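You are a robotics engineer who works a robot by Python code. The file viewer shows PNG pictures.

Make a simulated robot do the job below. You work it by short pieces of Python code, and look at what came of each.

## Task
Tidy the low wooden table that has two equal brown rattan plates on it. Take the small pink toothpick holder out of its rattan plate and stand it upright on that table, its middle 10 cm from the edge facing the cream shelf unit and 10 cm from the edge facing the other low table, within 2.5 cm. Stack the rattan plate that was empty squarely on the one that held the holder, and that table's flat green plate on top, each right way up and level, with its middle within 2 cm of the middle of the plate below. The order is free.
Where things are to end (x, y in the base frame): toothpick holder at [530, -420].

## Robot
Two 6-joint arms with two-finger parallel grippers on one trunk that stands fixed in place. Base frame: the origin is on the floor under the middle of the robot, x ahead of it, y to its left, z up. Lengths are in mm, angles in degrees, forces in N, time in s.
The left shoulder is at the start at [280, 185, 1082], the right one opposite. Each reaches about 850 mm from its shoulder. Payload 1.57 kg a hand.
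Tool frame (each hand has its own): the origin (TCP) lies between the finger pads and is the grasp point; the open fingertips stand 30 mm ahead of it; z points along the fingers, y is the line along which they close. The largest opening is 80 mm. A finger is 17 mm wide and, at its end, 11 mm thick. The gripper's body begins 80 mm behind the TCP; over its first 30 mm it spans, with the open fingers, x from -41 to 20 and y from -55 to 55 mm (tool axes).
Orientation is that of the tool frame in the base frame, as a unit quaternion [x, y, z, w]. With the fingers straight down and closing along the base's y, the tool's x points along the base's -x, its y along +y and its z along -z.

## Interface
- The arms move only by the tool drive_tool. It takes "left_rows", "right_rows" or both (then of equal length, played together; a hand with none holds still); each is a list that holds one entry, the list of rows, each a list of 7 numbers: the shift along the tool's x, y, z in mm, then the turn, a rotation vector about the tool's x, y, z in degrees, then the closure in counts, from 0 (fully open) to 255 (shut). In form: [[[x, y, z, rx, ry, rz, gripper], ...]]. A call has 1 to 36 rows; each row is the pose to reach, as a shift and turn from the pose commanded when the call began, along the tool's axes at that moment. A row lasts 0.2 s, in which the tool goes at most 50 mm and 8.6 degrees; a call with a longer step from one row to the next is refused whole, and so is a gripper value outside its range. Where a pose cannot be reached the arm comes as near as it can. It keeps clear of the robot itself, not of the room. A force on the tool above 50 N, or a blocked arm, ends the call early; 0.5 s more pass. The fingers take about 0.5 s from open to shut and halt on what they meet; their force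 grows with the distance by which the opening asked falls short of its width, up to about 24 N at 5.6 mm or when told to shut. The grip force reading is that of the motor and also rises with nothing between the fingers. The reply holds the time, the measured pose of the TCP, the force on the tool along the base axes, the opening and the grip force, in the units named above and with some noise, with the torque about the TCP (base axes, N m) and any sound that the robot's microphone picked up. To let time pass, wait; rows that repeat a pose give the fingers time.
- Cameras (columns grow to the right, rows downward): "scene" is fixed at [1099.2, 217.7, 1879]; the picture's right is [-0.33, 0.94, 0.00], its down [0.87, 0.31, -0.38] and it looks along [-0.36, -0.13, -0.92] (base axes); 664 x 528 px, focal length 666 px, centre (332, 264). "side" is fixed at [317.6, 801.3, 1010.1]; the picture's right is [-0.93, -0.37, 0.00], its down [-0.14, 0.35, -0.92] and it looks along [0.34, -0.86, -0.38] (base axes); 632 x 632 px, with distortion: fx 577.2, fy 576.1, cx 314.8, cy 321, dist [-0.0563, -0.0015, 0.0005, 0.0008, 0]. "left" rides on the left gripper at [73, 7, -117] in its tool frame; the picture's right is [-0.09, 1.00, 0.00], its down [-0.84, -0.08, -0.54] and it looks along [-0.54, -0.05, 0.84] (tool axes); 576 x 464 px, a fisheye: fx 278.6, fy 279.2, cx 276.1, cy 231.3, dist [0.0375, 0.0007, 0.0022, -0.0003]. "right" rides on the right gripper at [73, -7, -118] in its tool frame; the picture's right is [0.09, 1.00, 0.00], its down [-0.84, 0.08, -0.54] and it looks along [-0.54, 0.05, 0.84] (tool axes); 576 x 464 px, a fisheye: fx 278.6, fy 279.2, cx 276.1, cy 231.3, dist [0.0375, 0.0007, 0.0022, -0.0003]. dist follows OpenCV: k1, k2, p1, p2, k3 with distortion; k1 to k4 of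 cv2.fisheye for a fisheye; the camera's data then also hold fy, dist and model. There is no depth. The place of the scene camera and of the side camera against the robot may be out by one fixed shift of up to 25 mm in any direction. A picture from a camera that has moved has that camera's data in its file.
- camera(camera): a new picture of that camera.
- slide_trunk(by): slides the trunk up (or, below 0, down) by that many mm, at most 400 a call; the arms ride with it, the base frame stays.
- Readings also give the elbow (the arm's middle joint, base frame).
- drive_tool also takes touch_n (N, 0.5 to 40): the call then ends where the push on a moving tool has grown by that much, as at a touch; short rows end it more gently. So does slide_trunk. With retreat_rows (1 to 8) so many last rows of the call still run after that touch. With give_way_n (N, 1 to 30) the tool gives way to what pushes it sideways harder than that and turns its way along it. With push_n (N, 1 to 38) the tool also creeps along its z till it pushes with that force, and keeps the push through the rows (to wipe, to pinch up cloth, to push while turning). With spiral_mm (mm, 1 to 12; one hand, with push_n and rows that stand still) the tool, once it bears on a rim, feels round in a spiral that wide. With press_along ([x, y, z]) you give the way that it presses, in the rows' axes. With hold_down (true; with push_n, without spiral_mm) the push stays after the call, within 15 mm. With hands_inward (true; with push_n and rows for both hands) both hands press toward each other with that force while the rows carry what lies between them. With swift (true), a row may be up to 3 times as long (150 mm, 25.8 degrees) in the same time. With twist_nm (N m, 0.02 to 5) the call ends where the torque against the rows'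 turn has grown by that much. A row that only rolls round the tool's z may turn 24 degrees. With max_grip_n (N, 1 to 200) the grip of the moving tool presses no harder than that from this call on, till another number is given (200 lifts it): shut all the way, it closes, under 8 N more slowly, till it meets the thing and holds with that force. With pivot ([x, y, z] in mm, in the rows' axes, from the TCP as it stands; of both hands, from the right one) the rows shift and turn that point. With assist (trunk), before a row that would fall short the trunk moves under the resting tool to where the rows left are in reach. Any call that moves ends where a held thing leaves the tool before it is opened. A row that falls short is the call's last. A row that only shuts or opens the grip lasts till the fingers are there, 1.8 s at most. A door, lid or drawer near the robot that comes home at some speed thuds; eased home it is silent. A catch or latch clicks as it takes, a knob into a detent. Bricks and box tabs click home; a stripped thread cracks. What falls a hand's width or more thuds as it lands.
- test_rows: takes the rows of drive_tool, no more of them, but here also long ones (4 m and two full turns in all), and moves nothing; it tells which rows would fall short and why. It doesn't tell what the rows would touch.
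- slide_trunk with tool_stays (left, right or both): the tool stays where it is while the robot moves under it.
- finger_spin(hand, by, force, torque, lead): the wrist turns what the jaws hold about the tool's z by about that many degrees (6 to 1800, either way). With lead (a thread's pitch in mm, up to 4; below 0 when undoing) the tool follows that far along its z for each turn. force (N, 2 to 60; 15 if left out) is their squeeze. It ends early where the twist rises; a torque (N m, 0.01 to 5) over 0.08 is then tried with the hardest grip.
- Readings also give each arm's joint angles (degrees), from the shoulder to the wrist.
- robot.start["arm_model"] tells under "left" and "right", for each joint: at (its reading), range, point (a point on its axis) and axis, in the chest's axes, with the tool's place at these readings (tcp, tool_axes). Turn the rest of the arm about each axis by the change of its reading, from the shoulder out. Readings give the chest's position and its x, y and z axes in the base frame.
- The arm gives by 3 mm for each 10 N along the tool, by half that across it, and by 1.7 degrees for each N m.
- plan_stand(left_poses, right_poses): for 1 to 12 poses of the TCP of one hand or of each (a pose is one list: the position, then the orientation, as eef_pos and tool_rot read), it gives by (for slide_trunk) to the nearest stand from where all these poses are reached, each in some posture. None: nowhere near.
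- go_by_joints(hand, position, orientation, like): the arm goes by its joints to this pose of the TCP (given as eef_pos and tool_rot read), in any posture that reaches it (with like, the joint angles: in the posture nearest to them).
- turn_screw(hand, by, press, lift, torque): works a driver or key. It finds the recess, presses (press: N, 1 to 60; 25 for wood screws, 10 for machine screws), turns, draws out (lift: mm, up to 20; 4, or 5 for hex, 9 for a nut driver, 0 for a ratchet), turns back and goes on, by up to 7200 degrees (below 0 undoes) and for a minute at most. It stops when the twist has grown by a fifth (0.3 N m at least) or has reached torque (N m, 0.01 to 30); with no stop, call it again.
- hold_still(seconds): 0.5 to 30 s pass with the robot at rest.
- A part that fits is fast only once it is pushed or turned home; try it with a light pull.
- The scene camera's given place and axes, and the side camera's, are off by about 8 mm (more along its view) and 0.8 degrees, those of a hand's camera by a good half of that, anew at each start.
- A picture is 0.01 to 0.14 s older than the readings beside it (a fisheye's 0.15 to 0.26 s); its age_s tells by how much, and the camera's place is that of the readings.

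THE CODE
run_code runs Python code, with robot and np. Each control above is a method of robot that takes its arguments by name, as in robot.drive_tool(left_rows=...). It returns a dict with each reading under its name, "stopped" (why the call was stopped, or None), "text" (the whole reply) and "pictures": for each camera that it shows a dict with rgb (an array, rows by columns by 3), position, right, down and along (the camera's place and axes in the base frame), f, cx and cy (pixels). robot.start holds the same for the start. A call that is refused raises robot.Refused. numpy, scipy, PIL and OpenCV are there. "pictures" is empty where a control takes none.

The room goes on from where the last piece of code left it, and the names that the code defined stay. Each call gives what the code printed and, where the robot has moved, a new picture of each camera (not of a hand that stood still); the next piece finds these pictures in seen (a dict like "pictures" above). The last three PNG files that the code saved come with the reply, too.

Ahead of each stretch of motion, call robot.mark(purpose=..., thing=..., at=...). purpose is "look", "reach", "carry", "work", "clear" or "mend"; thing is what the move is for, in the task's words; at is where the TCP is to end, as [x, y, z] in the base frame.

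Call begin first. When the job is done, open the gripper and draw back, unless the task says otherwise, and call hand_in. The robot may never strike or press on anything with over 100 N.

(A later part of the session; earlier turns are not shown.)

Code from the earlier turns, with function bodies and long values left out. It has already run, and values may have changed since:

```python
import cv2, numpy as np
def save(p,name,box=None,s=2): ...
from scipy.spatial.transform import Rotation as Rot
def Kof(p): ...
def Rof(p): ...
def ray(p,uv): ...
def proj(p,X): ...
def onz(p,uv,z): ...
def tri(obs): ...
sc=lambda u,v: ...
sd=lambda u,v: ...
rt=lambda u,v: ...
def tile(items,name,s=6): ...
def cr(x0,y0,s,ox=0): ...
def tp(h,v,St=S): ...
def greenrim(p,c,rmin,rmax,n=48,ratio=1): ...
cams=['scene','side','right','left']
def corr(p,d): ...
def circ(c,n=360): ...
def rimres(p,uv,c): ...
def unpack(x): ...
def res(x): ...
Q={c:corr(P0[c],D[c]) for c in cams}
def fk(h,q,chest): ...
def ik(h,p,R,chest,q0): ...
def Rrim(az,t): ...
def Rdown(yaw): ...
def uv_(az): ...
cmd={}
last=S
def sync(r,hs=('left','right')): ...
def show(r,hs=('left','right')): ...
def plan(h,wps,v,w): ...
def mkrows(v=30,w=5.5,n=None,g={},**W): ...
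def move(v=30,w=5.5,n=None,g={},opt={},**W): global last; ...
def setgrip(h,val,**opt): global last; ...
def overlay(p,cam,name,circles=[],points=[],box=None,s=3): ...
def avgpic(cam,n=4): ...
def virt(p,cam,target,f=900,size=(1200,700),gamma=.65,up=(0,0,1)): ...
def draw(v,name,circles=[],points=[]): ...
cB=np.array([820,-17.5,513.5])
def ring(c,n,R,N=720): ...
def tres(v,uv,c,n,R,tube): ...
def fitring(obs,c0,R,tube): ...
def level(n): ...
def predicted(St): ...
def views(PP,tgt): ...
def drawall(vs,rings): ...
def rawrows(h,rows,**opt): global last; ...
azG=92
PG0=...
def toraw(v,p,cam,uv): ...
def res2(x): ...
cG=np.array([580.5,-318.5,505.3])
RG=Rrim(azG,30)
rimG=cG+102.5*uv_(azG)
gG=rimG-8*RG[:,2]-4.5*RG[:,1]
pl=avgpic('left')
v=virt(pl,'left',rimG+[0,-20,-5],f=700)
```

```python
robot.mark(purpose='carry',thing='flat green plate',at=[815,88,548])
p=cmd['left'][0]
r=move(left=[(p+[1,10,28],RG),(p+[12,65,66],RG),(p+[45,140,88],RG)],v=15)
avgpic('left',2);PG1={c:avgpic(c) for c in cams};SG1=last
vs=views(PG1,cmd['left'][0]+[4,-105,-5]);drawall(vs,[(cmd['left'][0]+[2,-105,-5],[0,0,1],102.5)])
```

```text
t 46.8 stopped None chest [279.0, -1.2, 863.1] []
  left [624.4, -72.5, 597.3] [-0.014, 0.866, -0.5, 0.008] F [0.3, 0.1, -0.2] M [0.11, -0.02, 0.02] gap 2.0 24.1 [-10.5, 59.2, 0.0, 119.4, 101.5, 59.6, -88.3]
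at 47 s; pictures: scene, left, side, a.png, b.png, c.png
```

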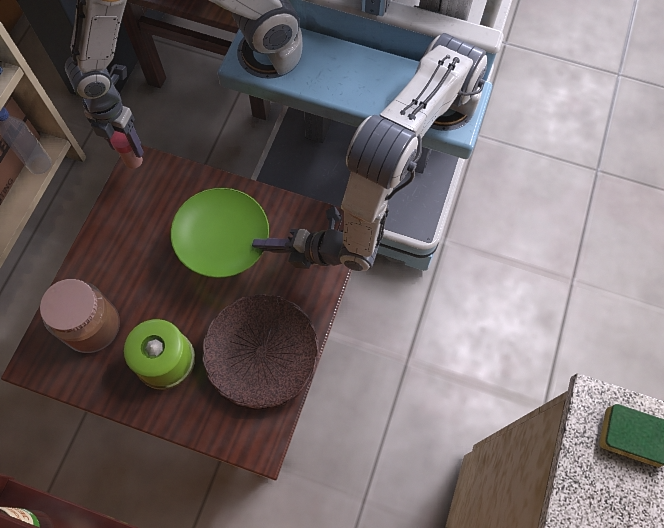

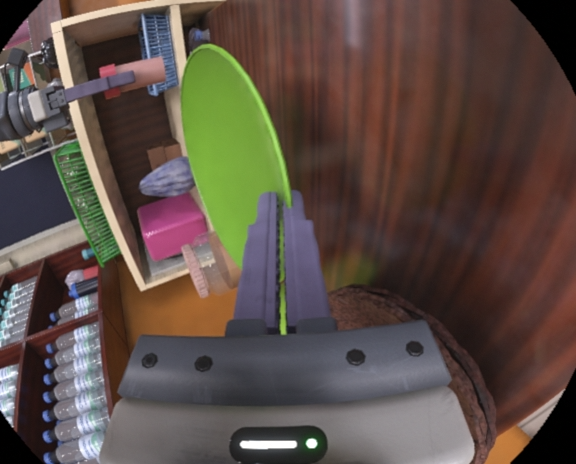

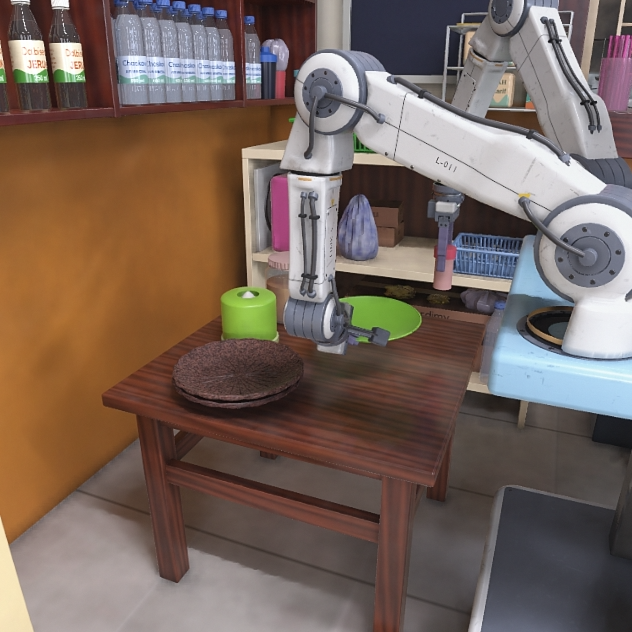

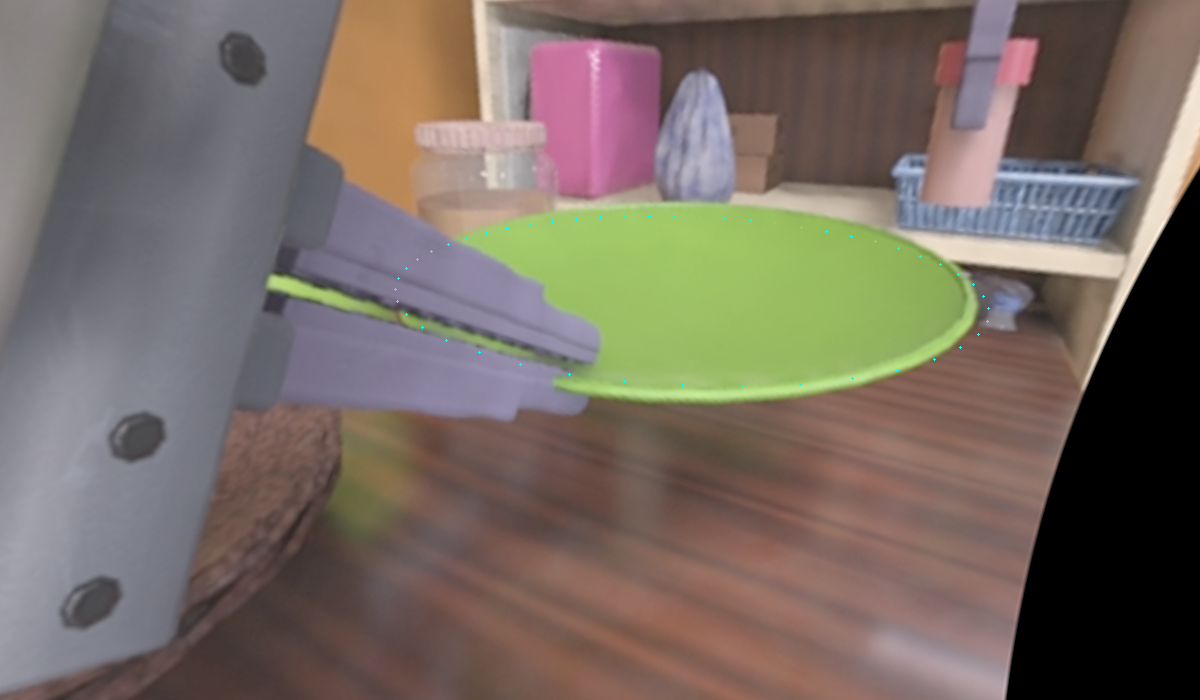

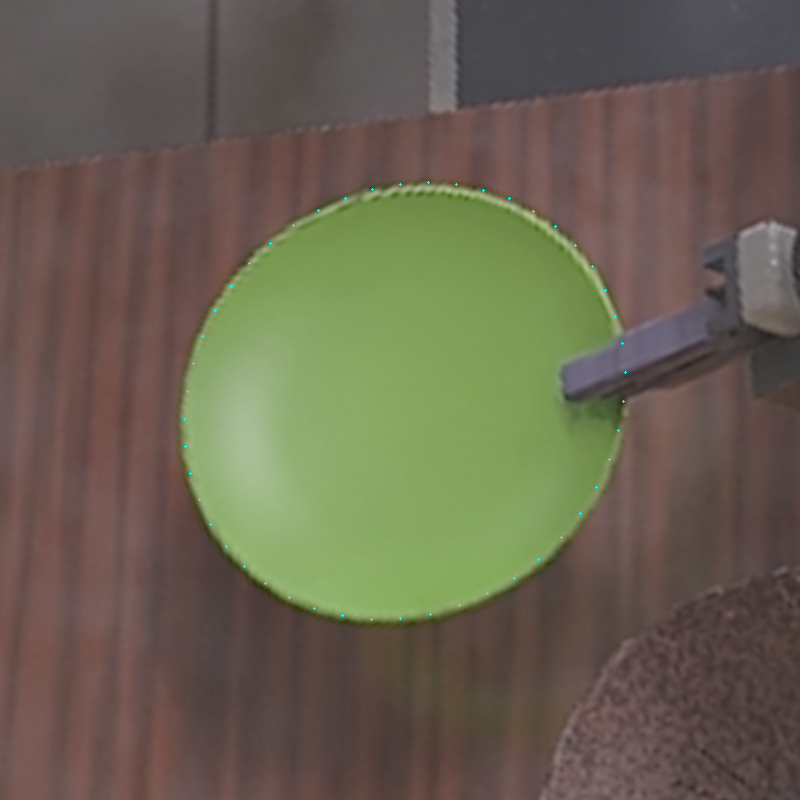

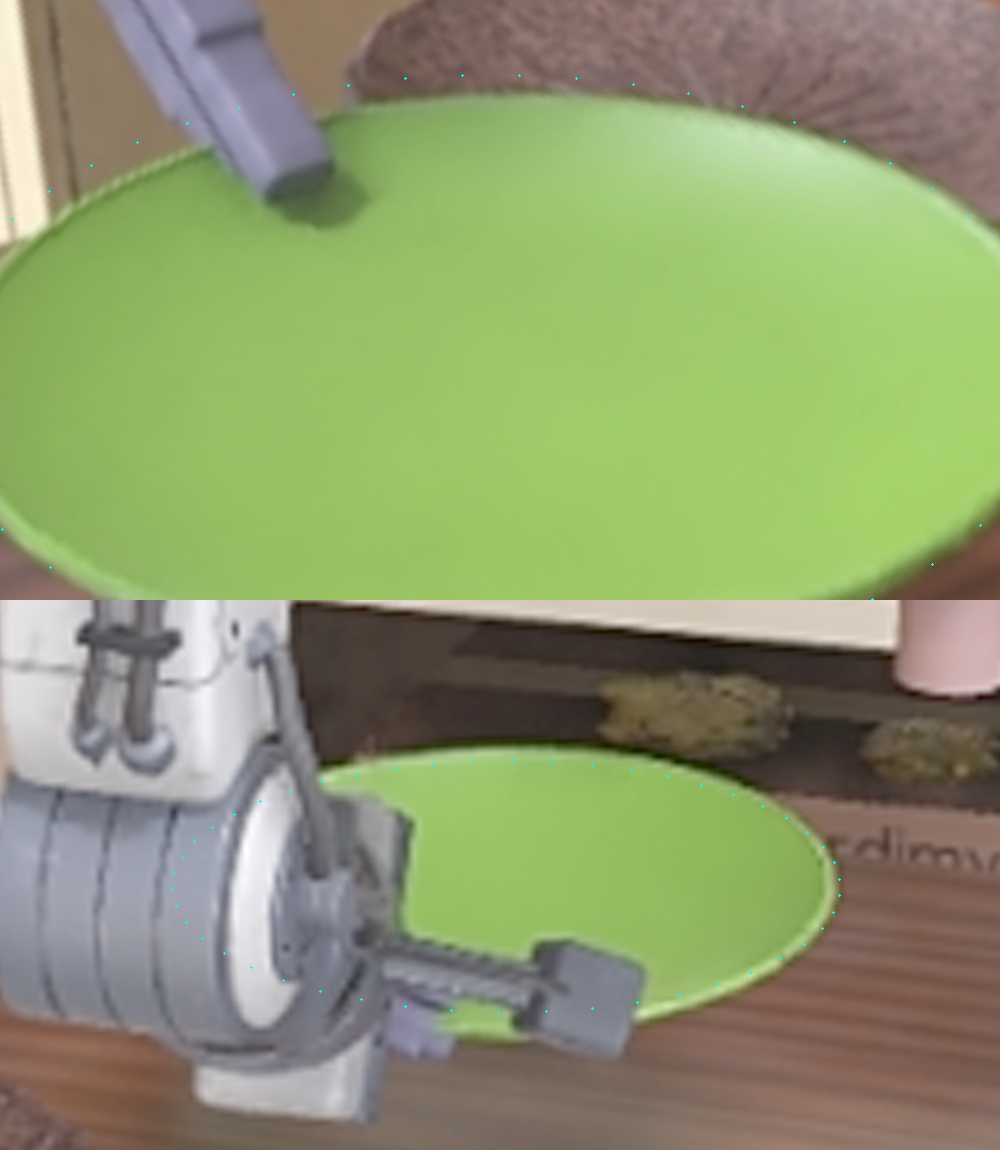

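```python
obs=[(vs['scene'],[(181,420),(197,340),(250,258),(330,206),(420,184),(500,194),(570,236),(612,300),(620,430),(585,512),(520,578),(440,615),(370,622),(290,602),(225,548),(190,480)]),
(vs['right'],[(50,222),(130,176),(380,103),(480,94),(580,95),(700,106),(820,136),(920,180),(990,235),(960,537),(900,578),(60,562),(10,520)]),
(vs['side'],[(340,173),(430,153),(530,145),(640,152),(740,180),(810,224),(839,285),(810,350),(740,394),(660,420),(490,440)]),
(vs['left'],[(480,230),(560,210),(650,202),(740,204),(830,216),(910,240),(962,270),(978,305),(950,348),(880,380),(800,396),(710,403),(620,400)])]
cH,nH=fitring(obs,cmd['left'][0]+[2,-105,-5],101,1.5)
v0=views(PG0,[820,-18,520])
obs=[(v0['scene'],[(135,420),(155,305),(220,213),(310,152),(410,129),(520,154),(610,225),(660,310),(672,410),(645,515),(580,605),(480,662),(380,672),(280,646),(190,575),(148,495)]),
(v0['right'],[(115,295),(165,232),(260,180),(380,153),(500,148),(620,155),(740,188),(760,435),(640,472),(520,485),(400,478),(280,452),(180,405)]),
(v0['side'],[(98,280),(135,200),(230,138),(350,104),(480,92),(620,99),(760,140),(860,205),(903,285),(865,368),(760,434),(620,470),(490,481),(350,468),(230,432),(135,365)])]
cT,nT=fitring(obs,cB+[0,0,13],115,4)
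Rm=Rot.from_quat(SG1['left_tool_rot']).as_matrix();pm=np.array(SG1['left_eef_pos'])
T=Rot.from_euler('z',3,degrees=True).as_matrix()@Rot.from_rotvec(np.radians(2)*np.array([1,0.03,0])).as_matrix()@level(nH)
RP3=T@Rm;off3=T@(pm-cH);goalG=np.r_[(cT+off3)[:2],548];print(RP3,off3,goalG)
W=dict(left=[([740,35,598],RP3),(goalG+[-15,-8,42],RP3),(goalG+[0,0,22],RP3)])
t=robot.test_rows(**mkrows(v=18,**W))['text'];print(t)
if 'every row' in t and nH[2]>.99 and np.linalg.norm(cT[:2]-cB[:2])<6:
    r=move(v=18,**W)
    avgpic('left',2);PG2={c:avgpic(c,2) for c in cams};c_,n_=predicted(last);print(c_,n_)
    vs=views(PG2,[820,-18,535]);drawall(vs,[(c_,n_,102.5),(cT,[0,0,1],119)])
```

```text
c [ 624.9  -177.92  593.1 ] n [0.   0.06 1.  ] tilt 3.4344182205617453 res -0.05158107499070118 1.2443886670870792
c [819.68 -16.59 524.01] n [-0.    0.01  1.  ] tilt 0.4345882312196608 res 0.5998876094143506 1.0214783611475113
[[-1.   -0.04  0.07]
 [-0.08  0.58 -0.81]
 [-0.01 -0.81 -0.58]] [ -6.   104.38  14.14] [813.68  87.79 548.  ]
every row is in reach
t 50.2 stopped None chest [279.0, -1.1, 863.2] []
  left [814.4, 89.9, 569.3] [-0.036, 0.889, -0.456, 0.021] F [0.5, 0.2, -1.2] M [0.12, 0.01, 0.03] gap 2.0 24.4 [9.5, 74.7, 0.0, 69.4, 64.2, 64.2, -49.9]
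[820.27 -14.42 554.67] [ 0.01 -0.04  1.  ]
at 50 s; pictures: scene, left, side, a.png, b.png, c.png
```

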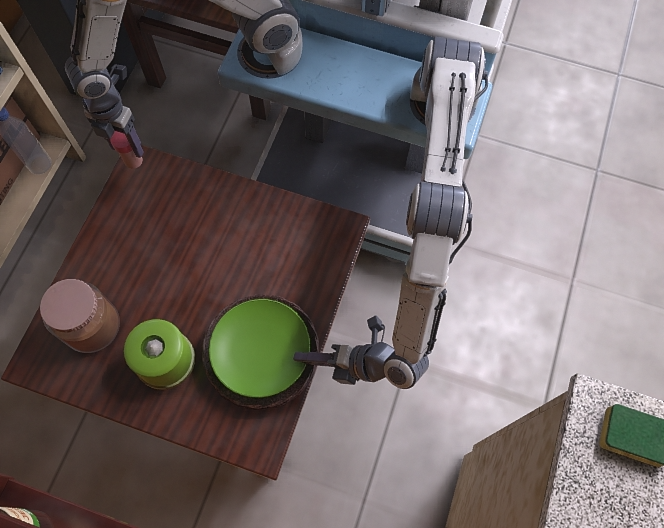

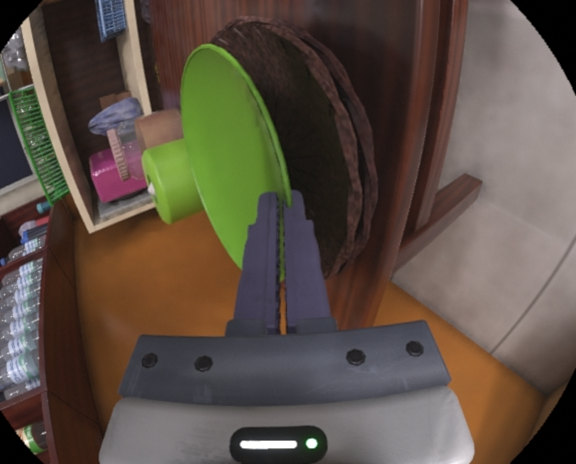

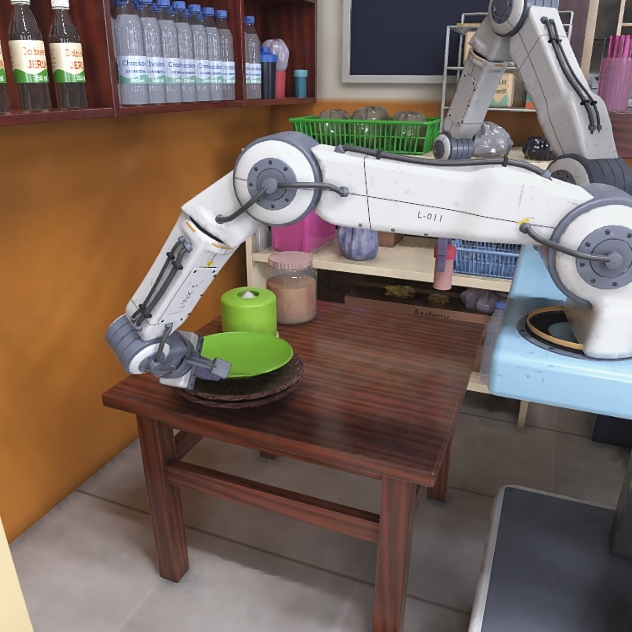

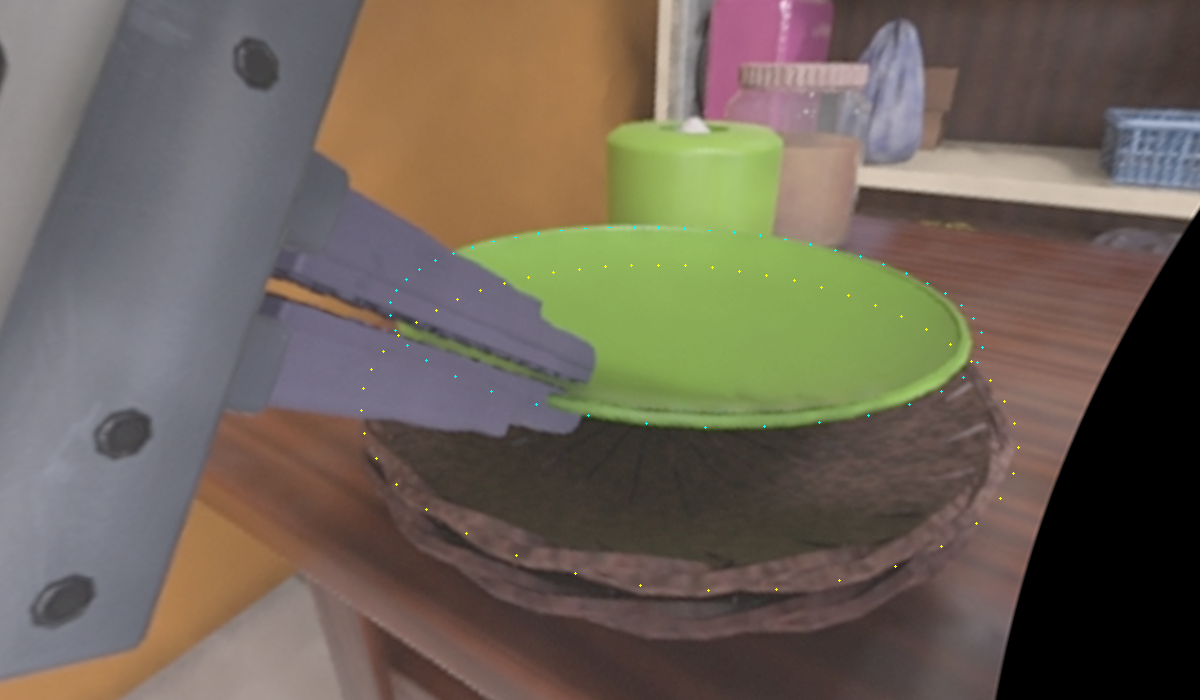

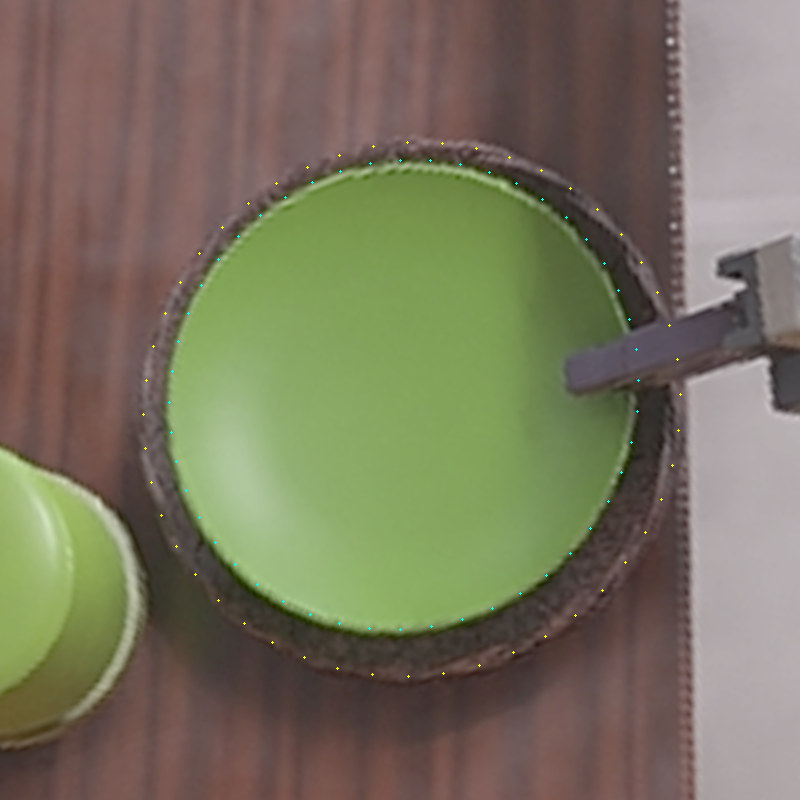

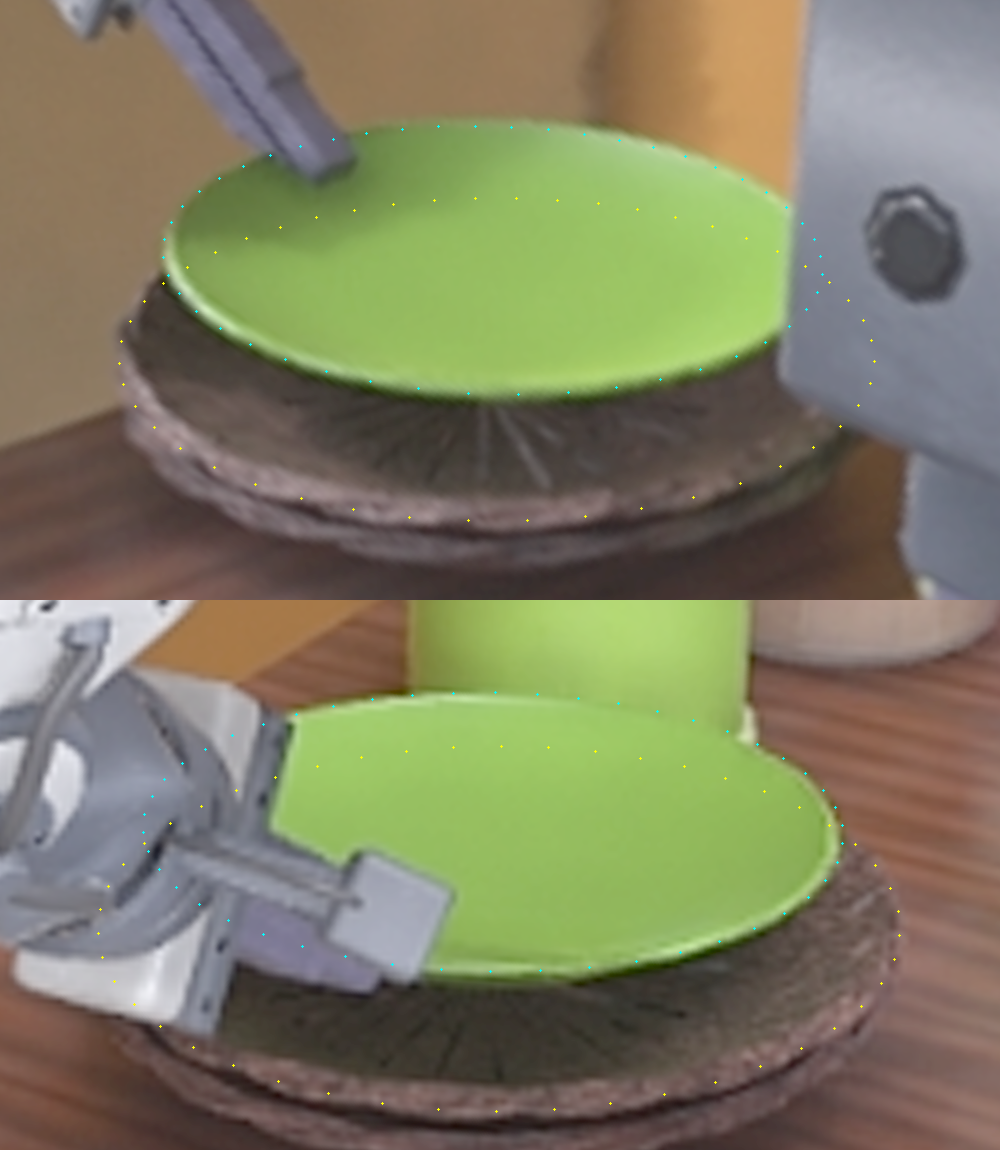

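```python
r=move(left=[(goalG+[-1.5,-3,6],RP3),(goalG+[-1.5,-3,-2],RP3)],v=3,opt=dict(touch_n=2))
avgpic('left',2);PG3={c:avgpic(c,2) for c in cams};c_,n_=predicted(last);print(c_,n_)
vs=views(PG3,[820,-18,525]);drawall(vs,[(c_,n_,102.5),(cT,[0,0,1],119)])
```

```text
t 53.2 stopped stopped in row 9 (left hand): the force on the tool changed by as much as was asked; the commanded pose now lies on the row's line, as far along as the tool got chest [279.0, -1.1, 863.1] []
  left [813.3, 86.0, 545.8] [-0.036, 0.886, -0.462, 0.023] F [-0.9, -0.6, -0.6] M [-0.09, 0.01, 0.02] gap 2.0 24.4 [9.4, 78.6, 0.0, 66.9, 65.4, 64.2, -51.4]
[819.41 -18.49 532.58] [ 0.   -0.03  1.  ]
at 53 s; pictures: scene, left, side, a.png, b.png, c.png
```

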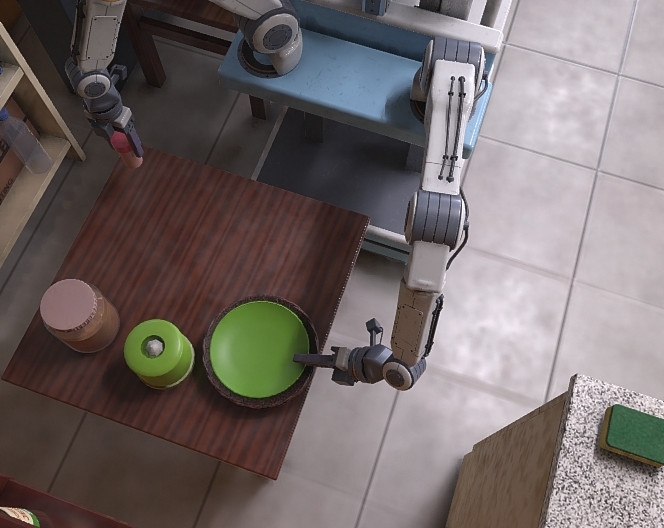

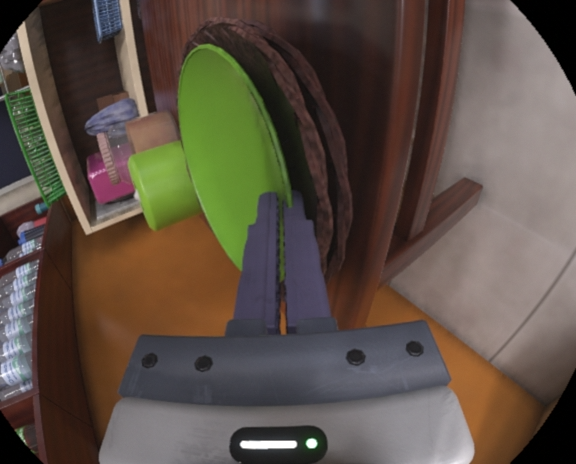

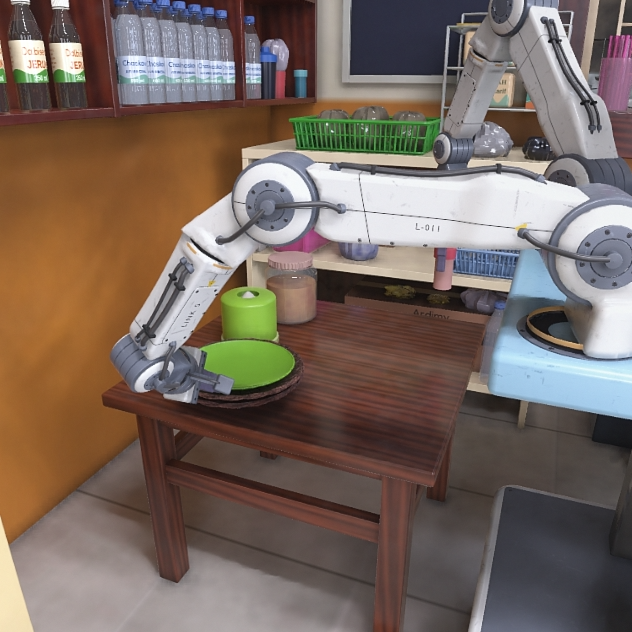

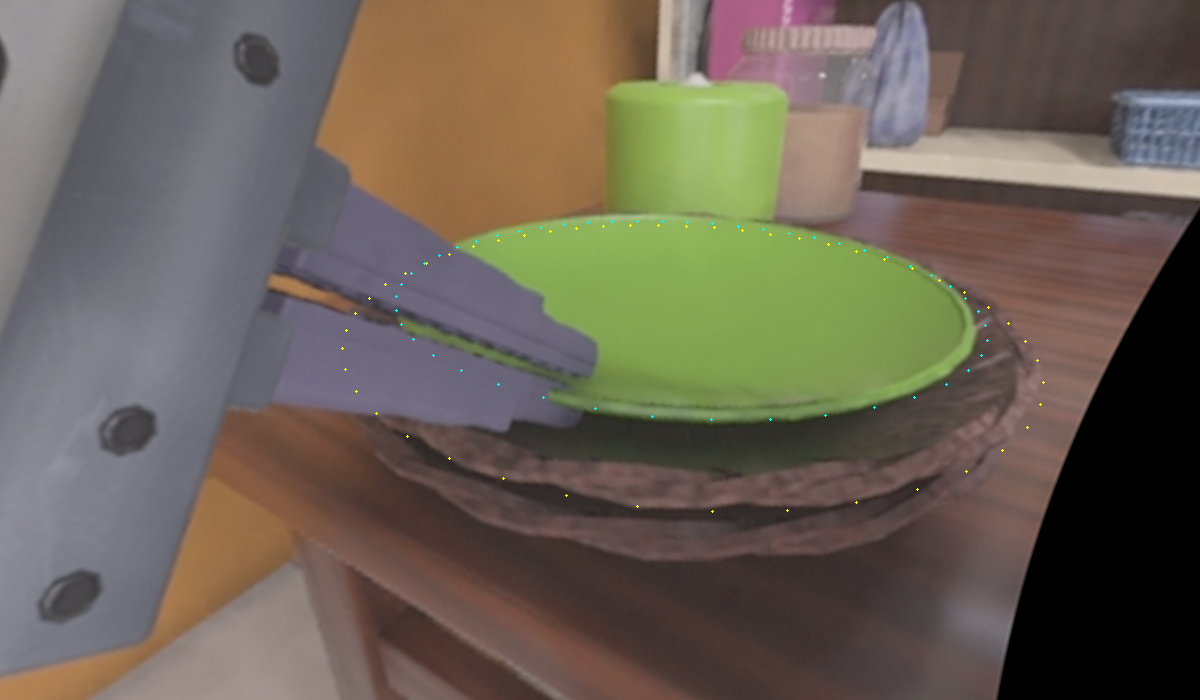

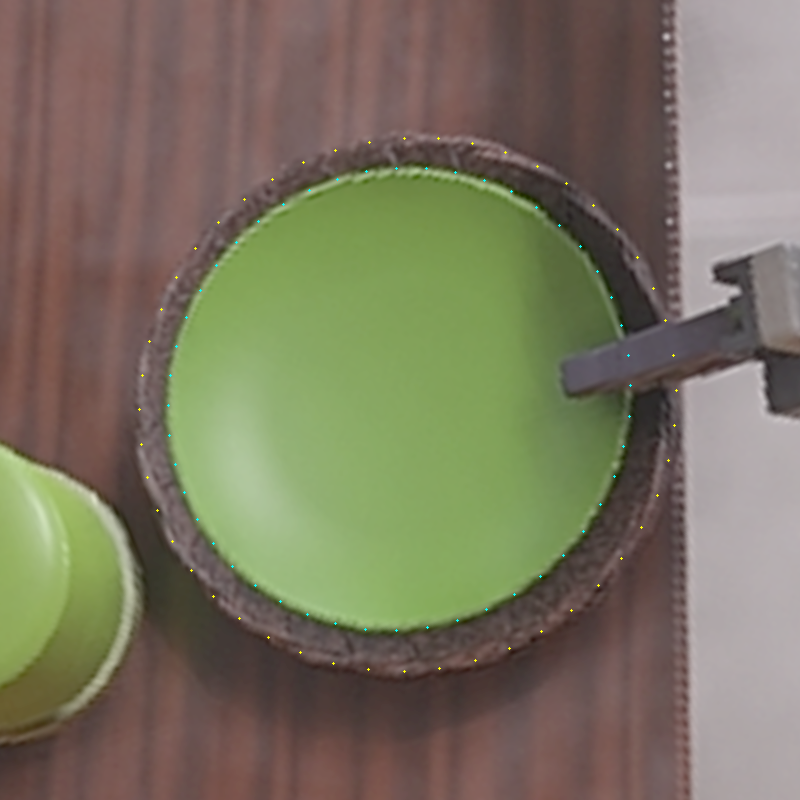

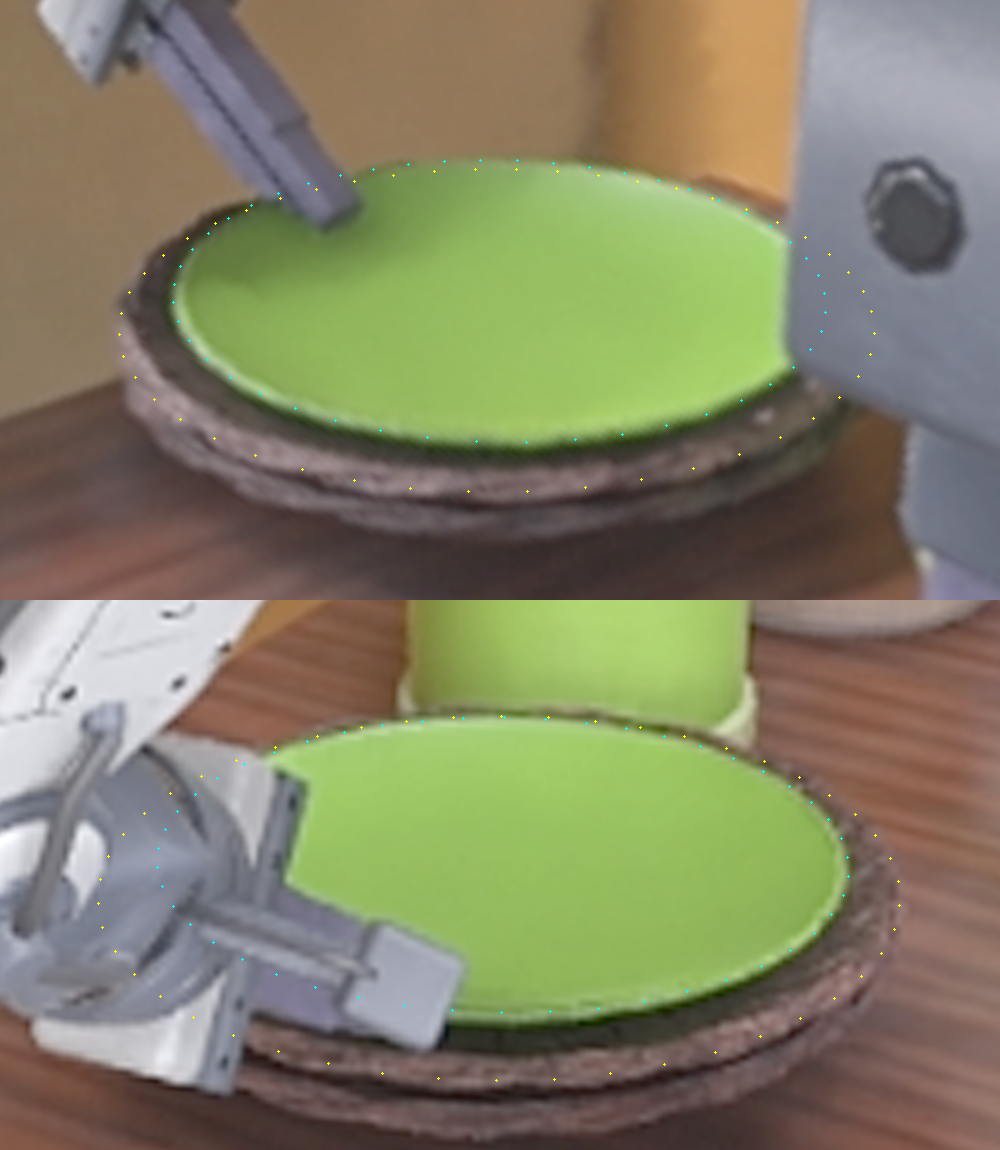

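```python
p,R=cmd['left']
robot.mark(purpose='clear',thing='flat green plate',at=[float(a) for a in p+R@[15,-12,-115]])
rows=[[0,-1.5,0,0,0,0,238],[0,-3.5,0,0,0,0,224],[0,-5.5,0,0,0,0,210]]+[[x,y,z,0,0,0,g] for x,y,z,g in[(0,-5.5,-2,210),(0,-5.5,-7,210),(0,-5,-13,210),(0,-4.5,-20,210),(0,-4.5,-28,210),(0,-4.5,-38,210),(1,-6,-52,205),(4,-8,-70,170),(8,-10,-88,115),(12,-11,-105,55),(15,-12,-115,0)]]
t=robot.test_rows(left_rows=[rows])['text'];print(t)
if 'every row' in t:
    r=rawrows('left',rows)
    avgpic('left',2);PG4={c:avgpic(c,3) for c in cams}
    vs=views(PG4,[820,-18,525]);drawall(vs,[(cT+[0,0,8],[0,0,1],102.5),(cT,[0,0,1],119)])
```

```text
every row is in reach
t 56.4 stopped None chest [279.0, -1.1, 863.1] []
  left [789.6, 170.5, 621.2] [-0.038, 0.889, -0.456, 0.021] F [0.5, 0.1, 0.9] M [-0.02, -0.01, 0.0] gap 80.2 0.0 [18.7, 66.4, 0.0, 76.0, 57.3, 69.8, -51.0]
at 56 s; pictures: scene, left, side, a.png, b.png, c.png
```

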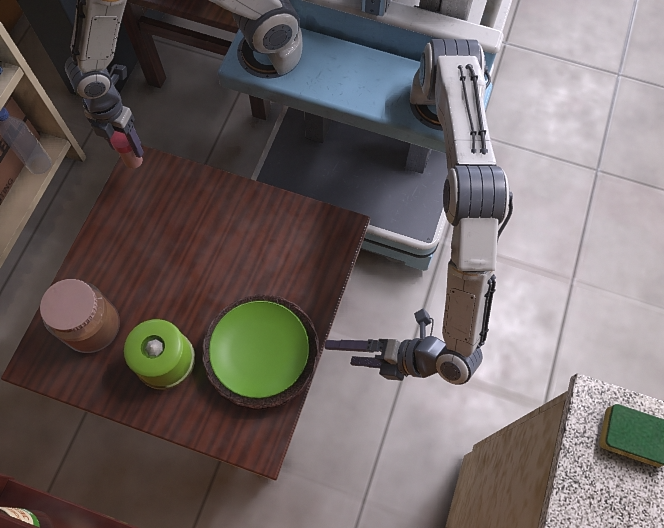

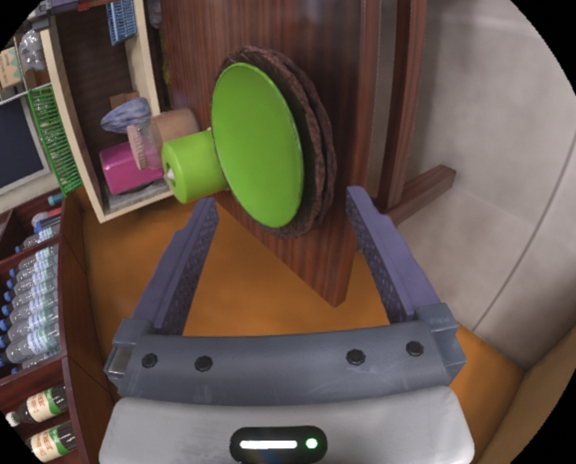

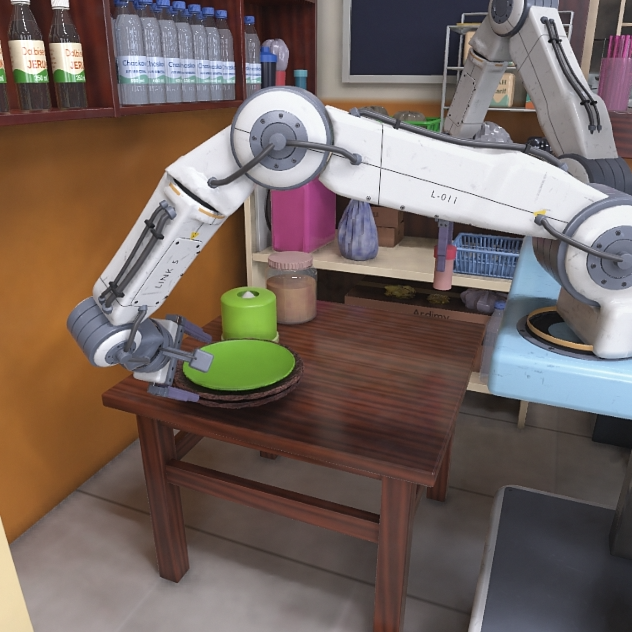

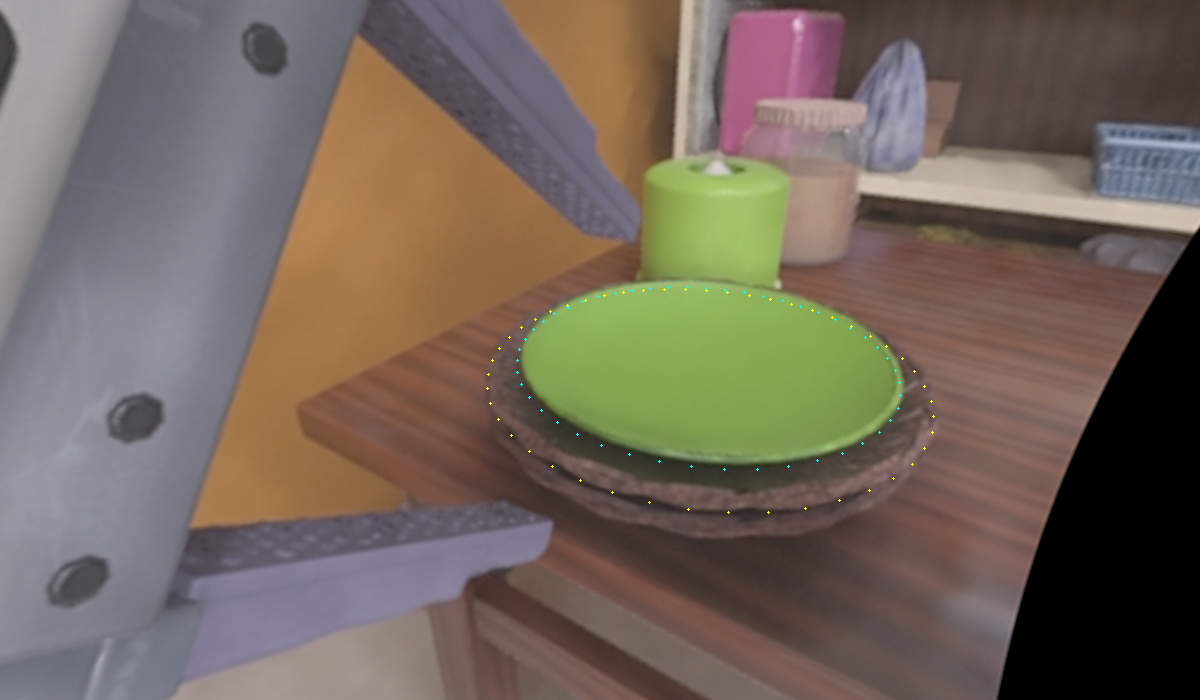

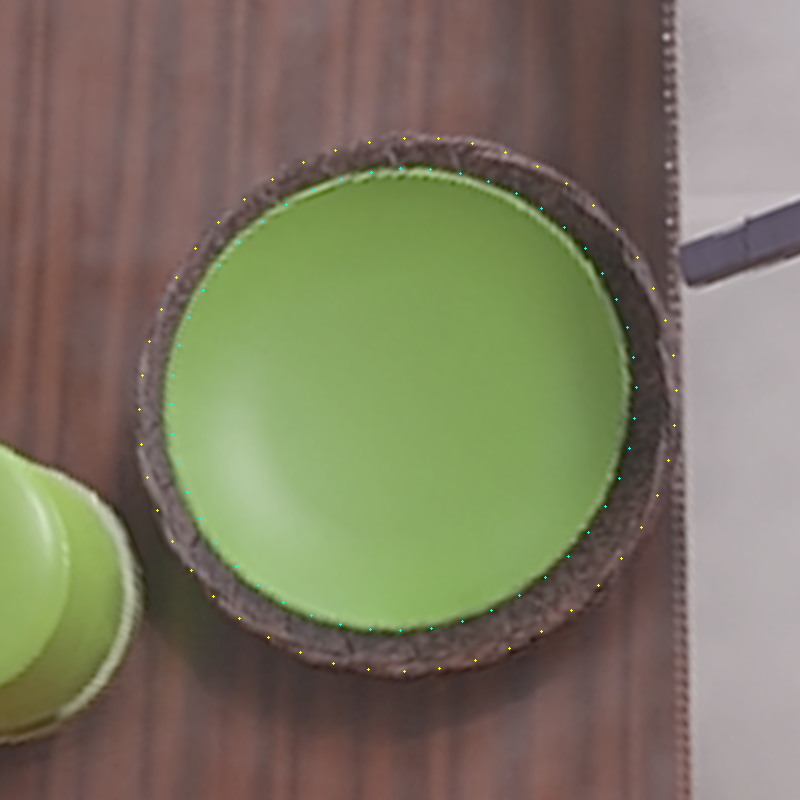

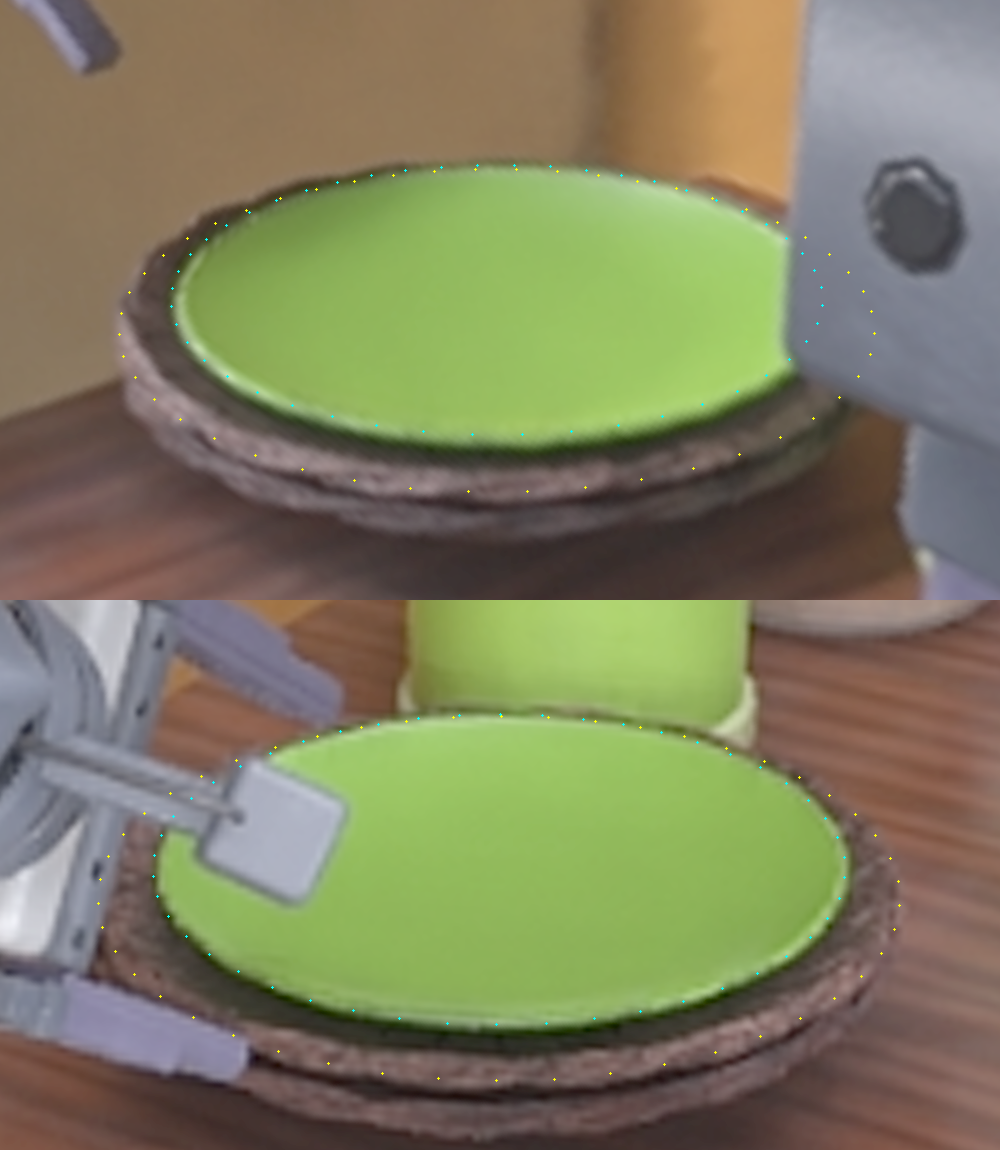

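```python
robot.mark(purpose='carry',thing='toothpick holder',at=[530,-419,558])
r=move(right=[([530,-419,572],Rdown(0))],v=18)
if not r['stopped']:
    r=rawrows('right',[[0,0,z,0,0,0,255] for z in(3,6,8.5,10.5,12.5,14.5,16.5,18.5,20.5)],touch_n=2.5)
```

```text
t 58.1 stopped None chest [279.0, -1.1, 863.2] []
  right [530.5, -419.0, 571.5] [0.0, 1.0, 0.0, -0.001] F [-0.1, -0.2, -1.1] M [-0.02, 0.0, -0.01] gap 46.9 13.6 [43.0, 43.7, 0.0, 125.4, -0.4, 10.9, -42.6]
t 60.4 stopped stopped in row 9 (right hand): the force on the tool changed by as much as was asked; the commanded pose now lies on the row's line, as far along as the tool got chest [279.0, -1.1, 863.1] []
  right [529.8, -418.3, 556.2] [0.0, 1.0, 0.0, -0.001] F [-0.4, -0.4, 0.4] M [0.05, -0.01, -0.01] gap 46.9 13.4 [43.0, 46.6, 0.0, 124.7, -0.4, 8.7, -42.6]
at 60 s; pictures: scene, right, side
```

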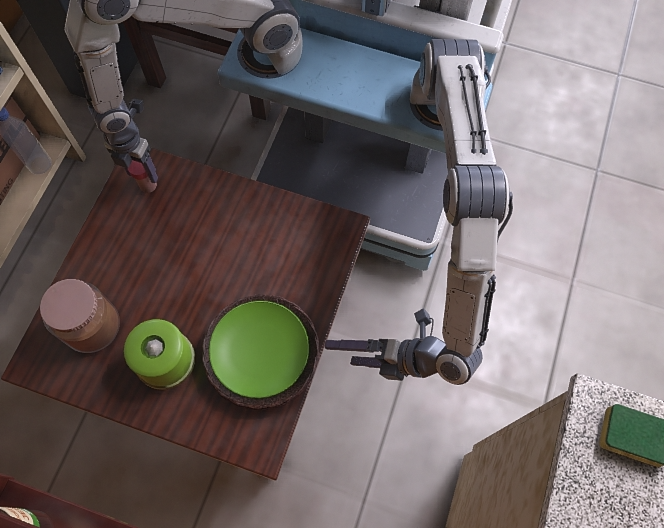

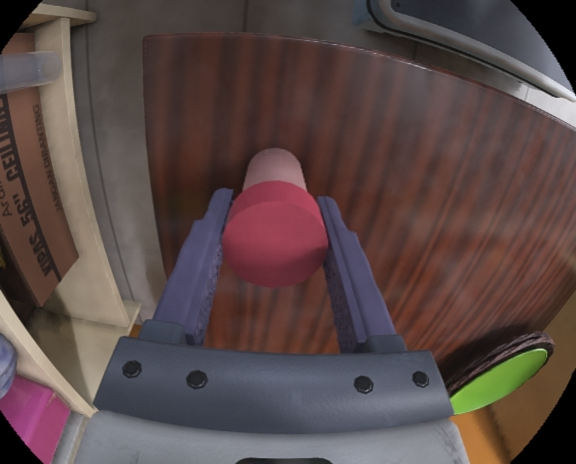

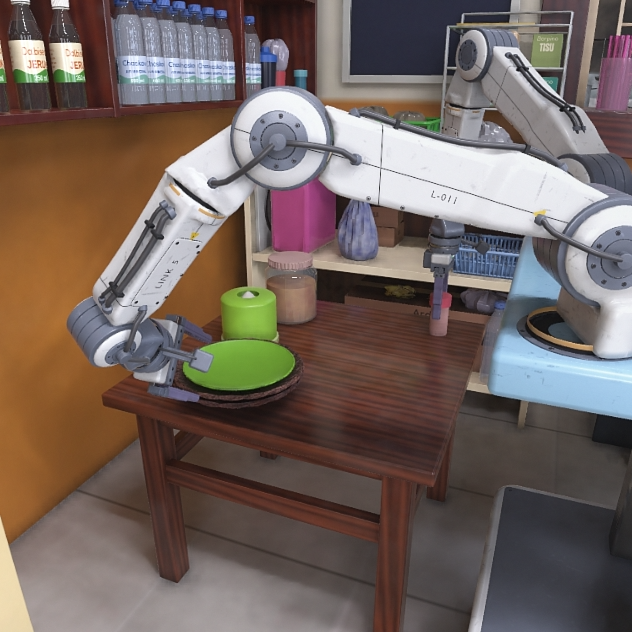

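```python
robot.mark(purpose='clear',thing='toothpick holder',at=[525,-418,700])
r=setgrip('right',0)
if r['right_finger_gap']>70:
    r=move(right=[([530,-418.3,625],Rdown(0)),([525,-418,700],Rdown(0))],v=22)
avgpic('right',2);PF={c:avgpic(c,3) for c in cams}
overlay(PF['right'],'right','a.png',[[530,-420,571,24],[530,-420,477,20]],[[430,-520,477]],box=(170,30,390,250),s=4)
overlay(PF['scene'],'scene','b.png',[[530,-420,571,24],[*cT,119]],[[430,-520,477]],box=(0,120,400,500),s=3)
cs=proj(Q['scene'],cT+[0,0,8])[0];g1=greenrim(PF['scene'],cs,25,62)
g2=greenrim(PF['left'],(257,145),15,100);g3=greenrim(PF['side'],(239,365),25,75,ratio=.45);g3=g3[g3[:,0]>220]
cg,ng=fitring([(Q['scene'],g1),(Q['side'],g3),(vs['left'],[(520,355),(550,313),(620,287),(700,281),(790,296),(860,328),(902,385),(870,437),(800,460),(720,463),(630,447),(555,410)])],cT+[0,0,8],101,1.5)
print('green vs top rattan',cg[:2]-cT[:2],'top vs bottom rattan',cT[:2]-cB[:2])
```

```text
t 61.1 stopped None chest [279.0, -1.1, 863.1] []
  right [529.9, -418.4, 556.0] [0.0, 1.0, 0.0, -0.001] F [0.5, -0.9, 0.3] M [0.02, -0.02, -0.01] gap 80.0 0.1 [43.0, 46.6, 0.0, 124.7, -0.4, 8.7, -42.6]
t 63.0 stopped None chest [279.0, -1.1, 863.1] []
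  right [524.3, -417.2, 698.4] [0.0, 1.0, 0.0, -0.001] F [0.0, -0.1, -0.6] M [0.0, -0.02, 0.02] gap 80.0 0.1 [43.5, 22.1, 0.0, 126.8, -0.1, 31.2, -43.5]
c [819.29 -19.55 532.19] n [-0.01  0.01  1.  ] tilt 0.8085333850961892 res 0.05021304954629249 0.8942848005996866
green vs top rattan [-0.39 -2.96] top vs bottom rattan [-0.32  0.91]
at 63 s; pictures: scene, right, side, a.png, b.png
```

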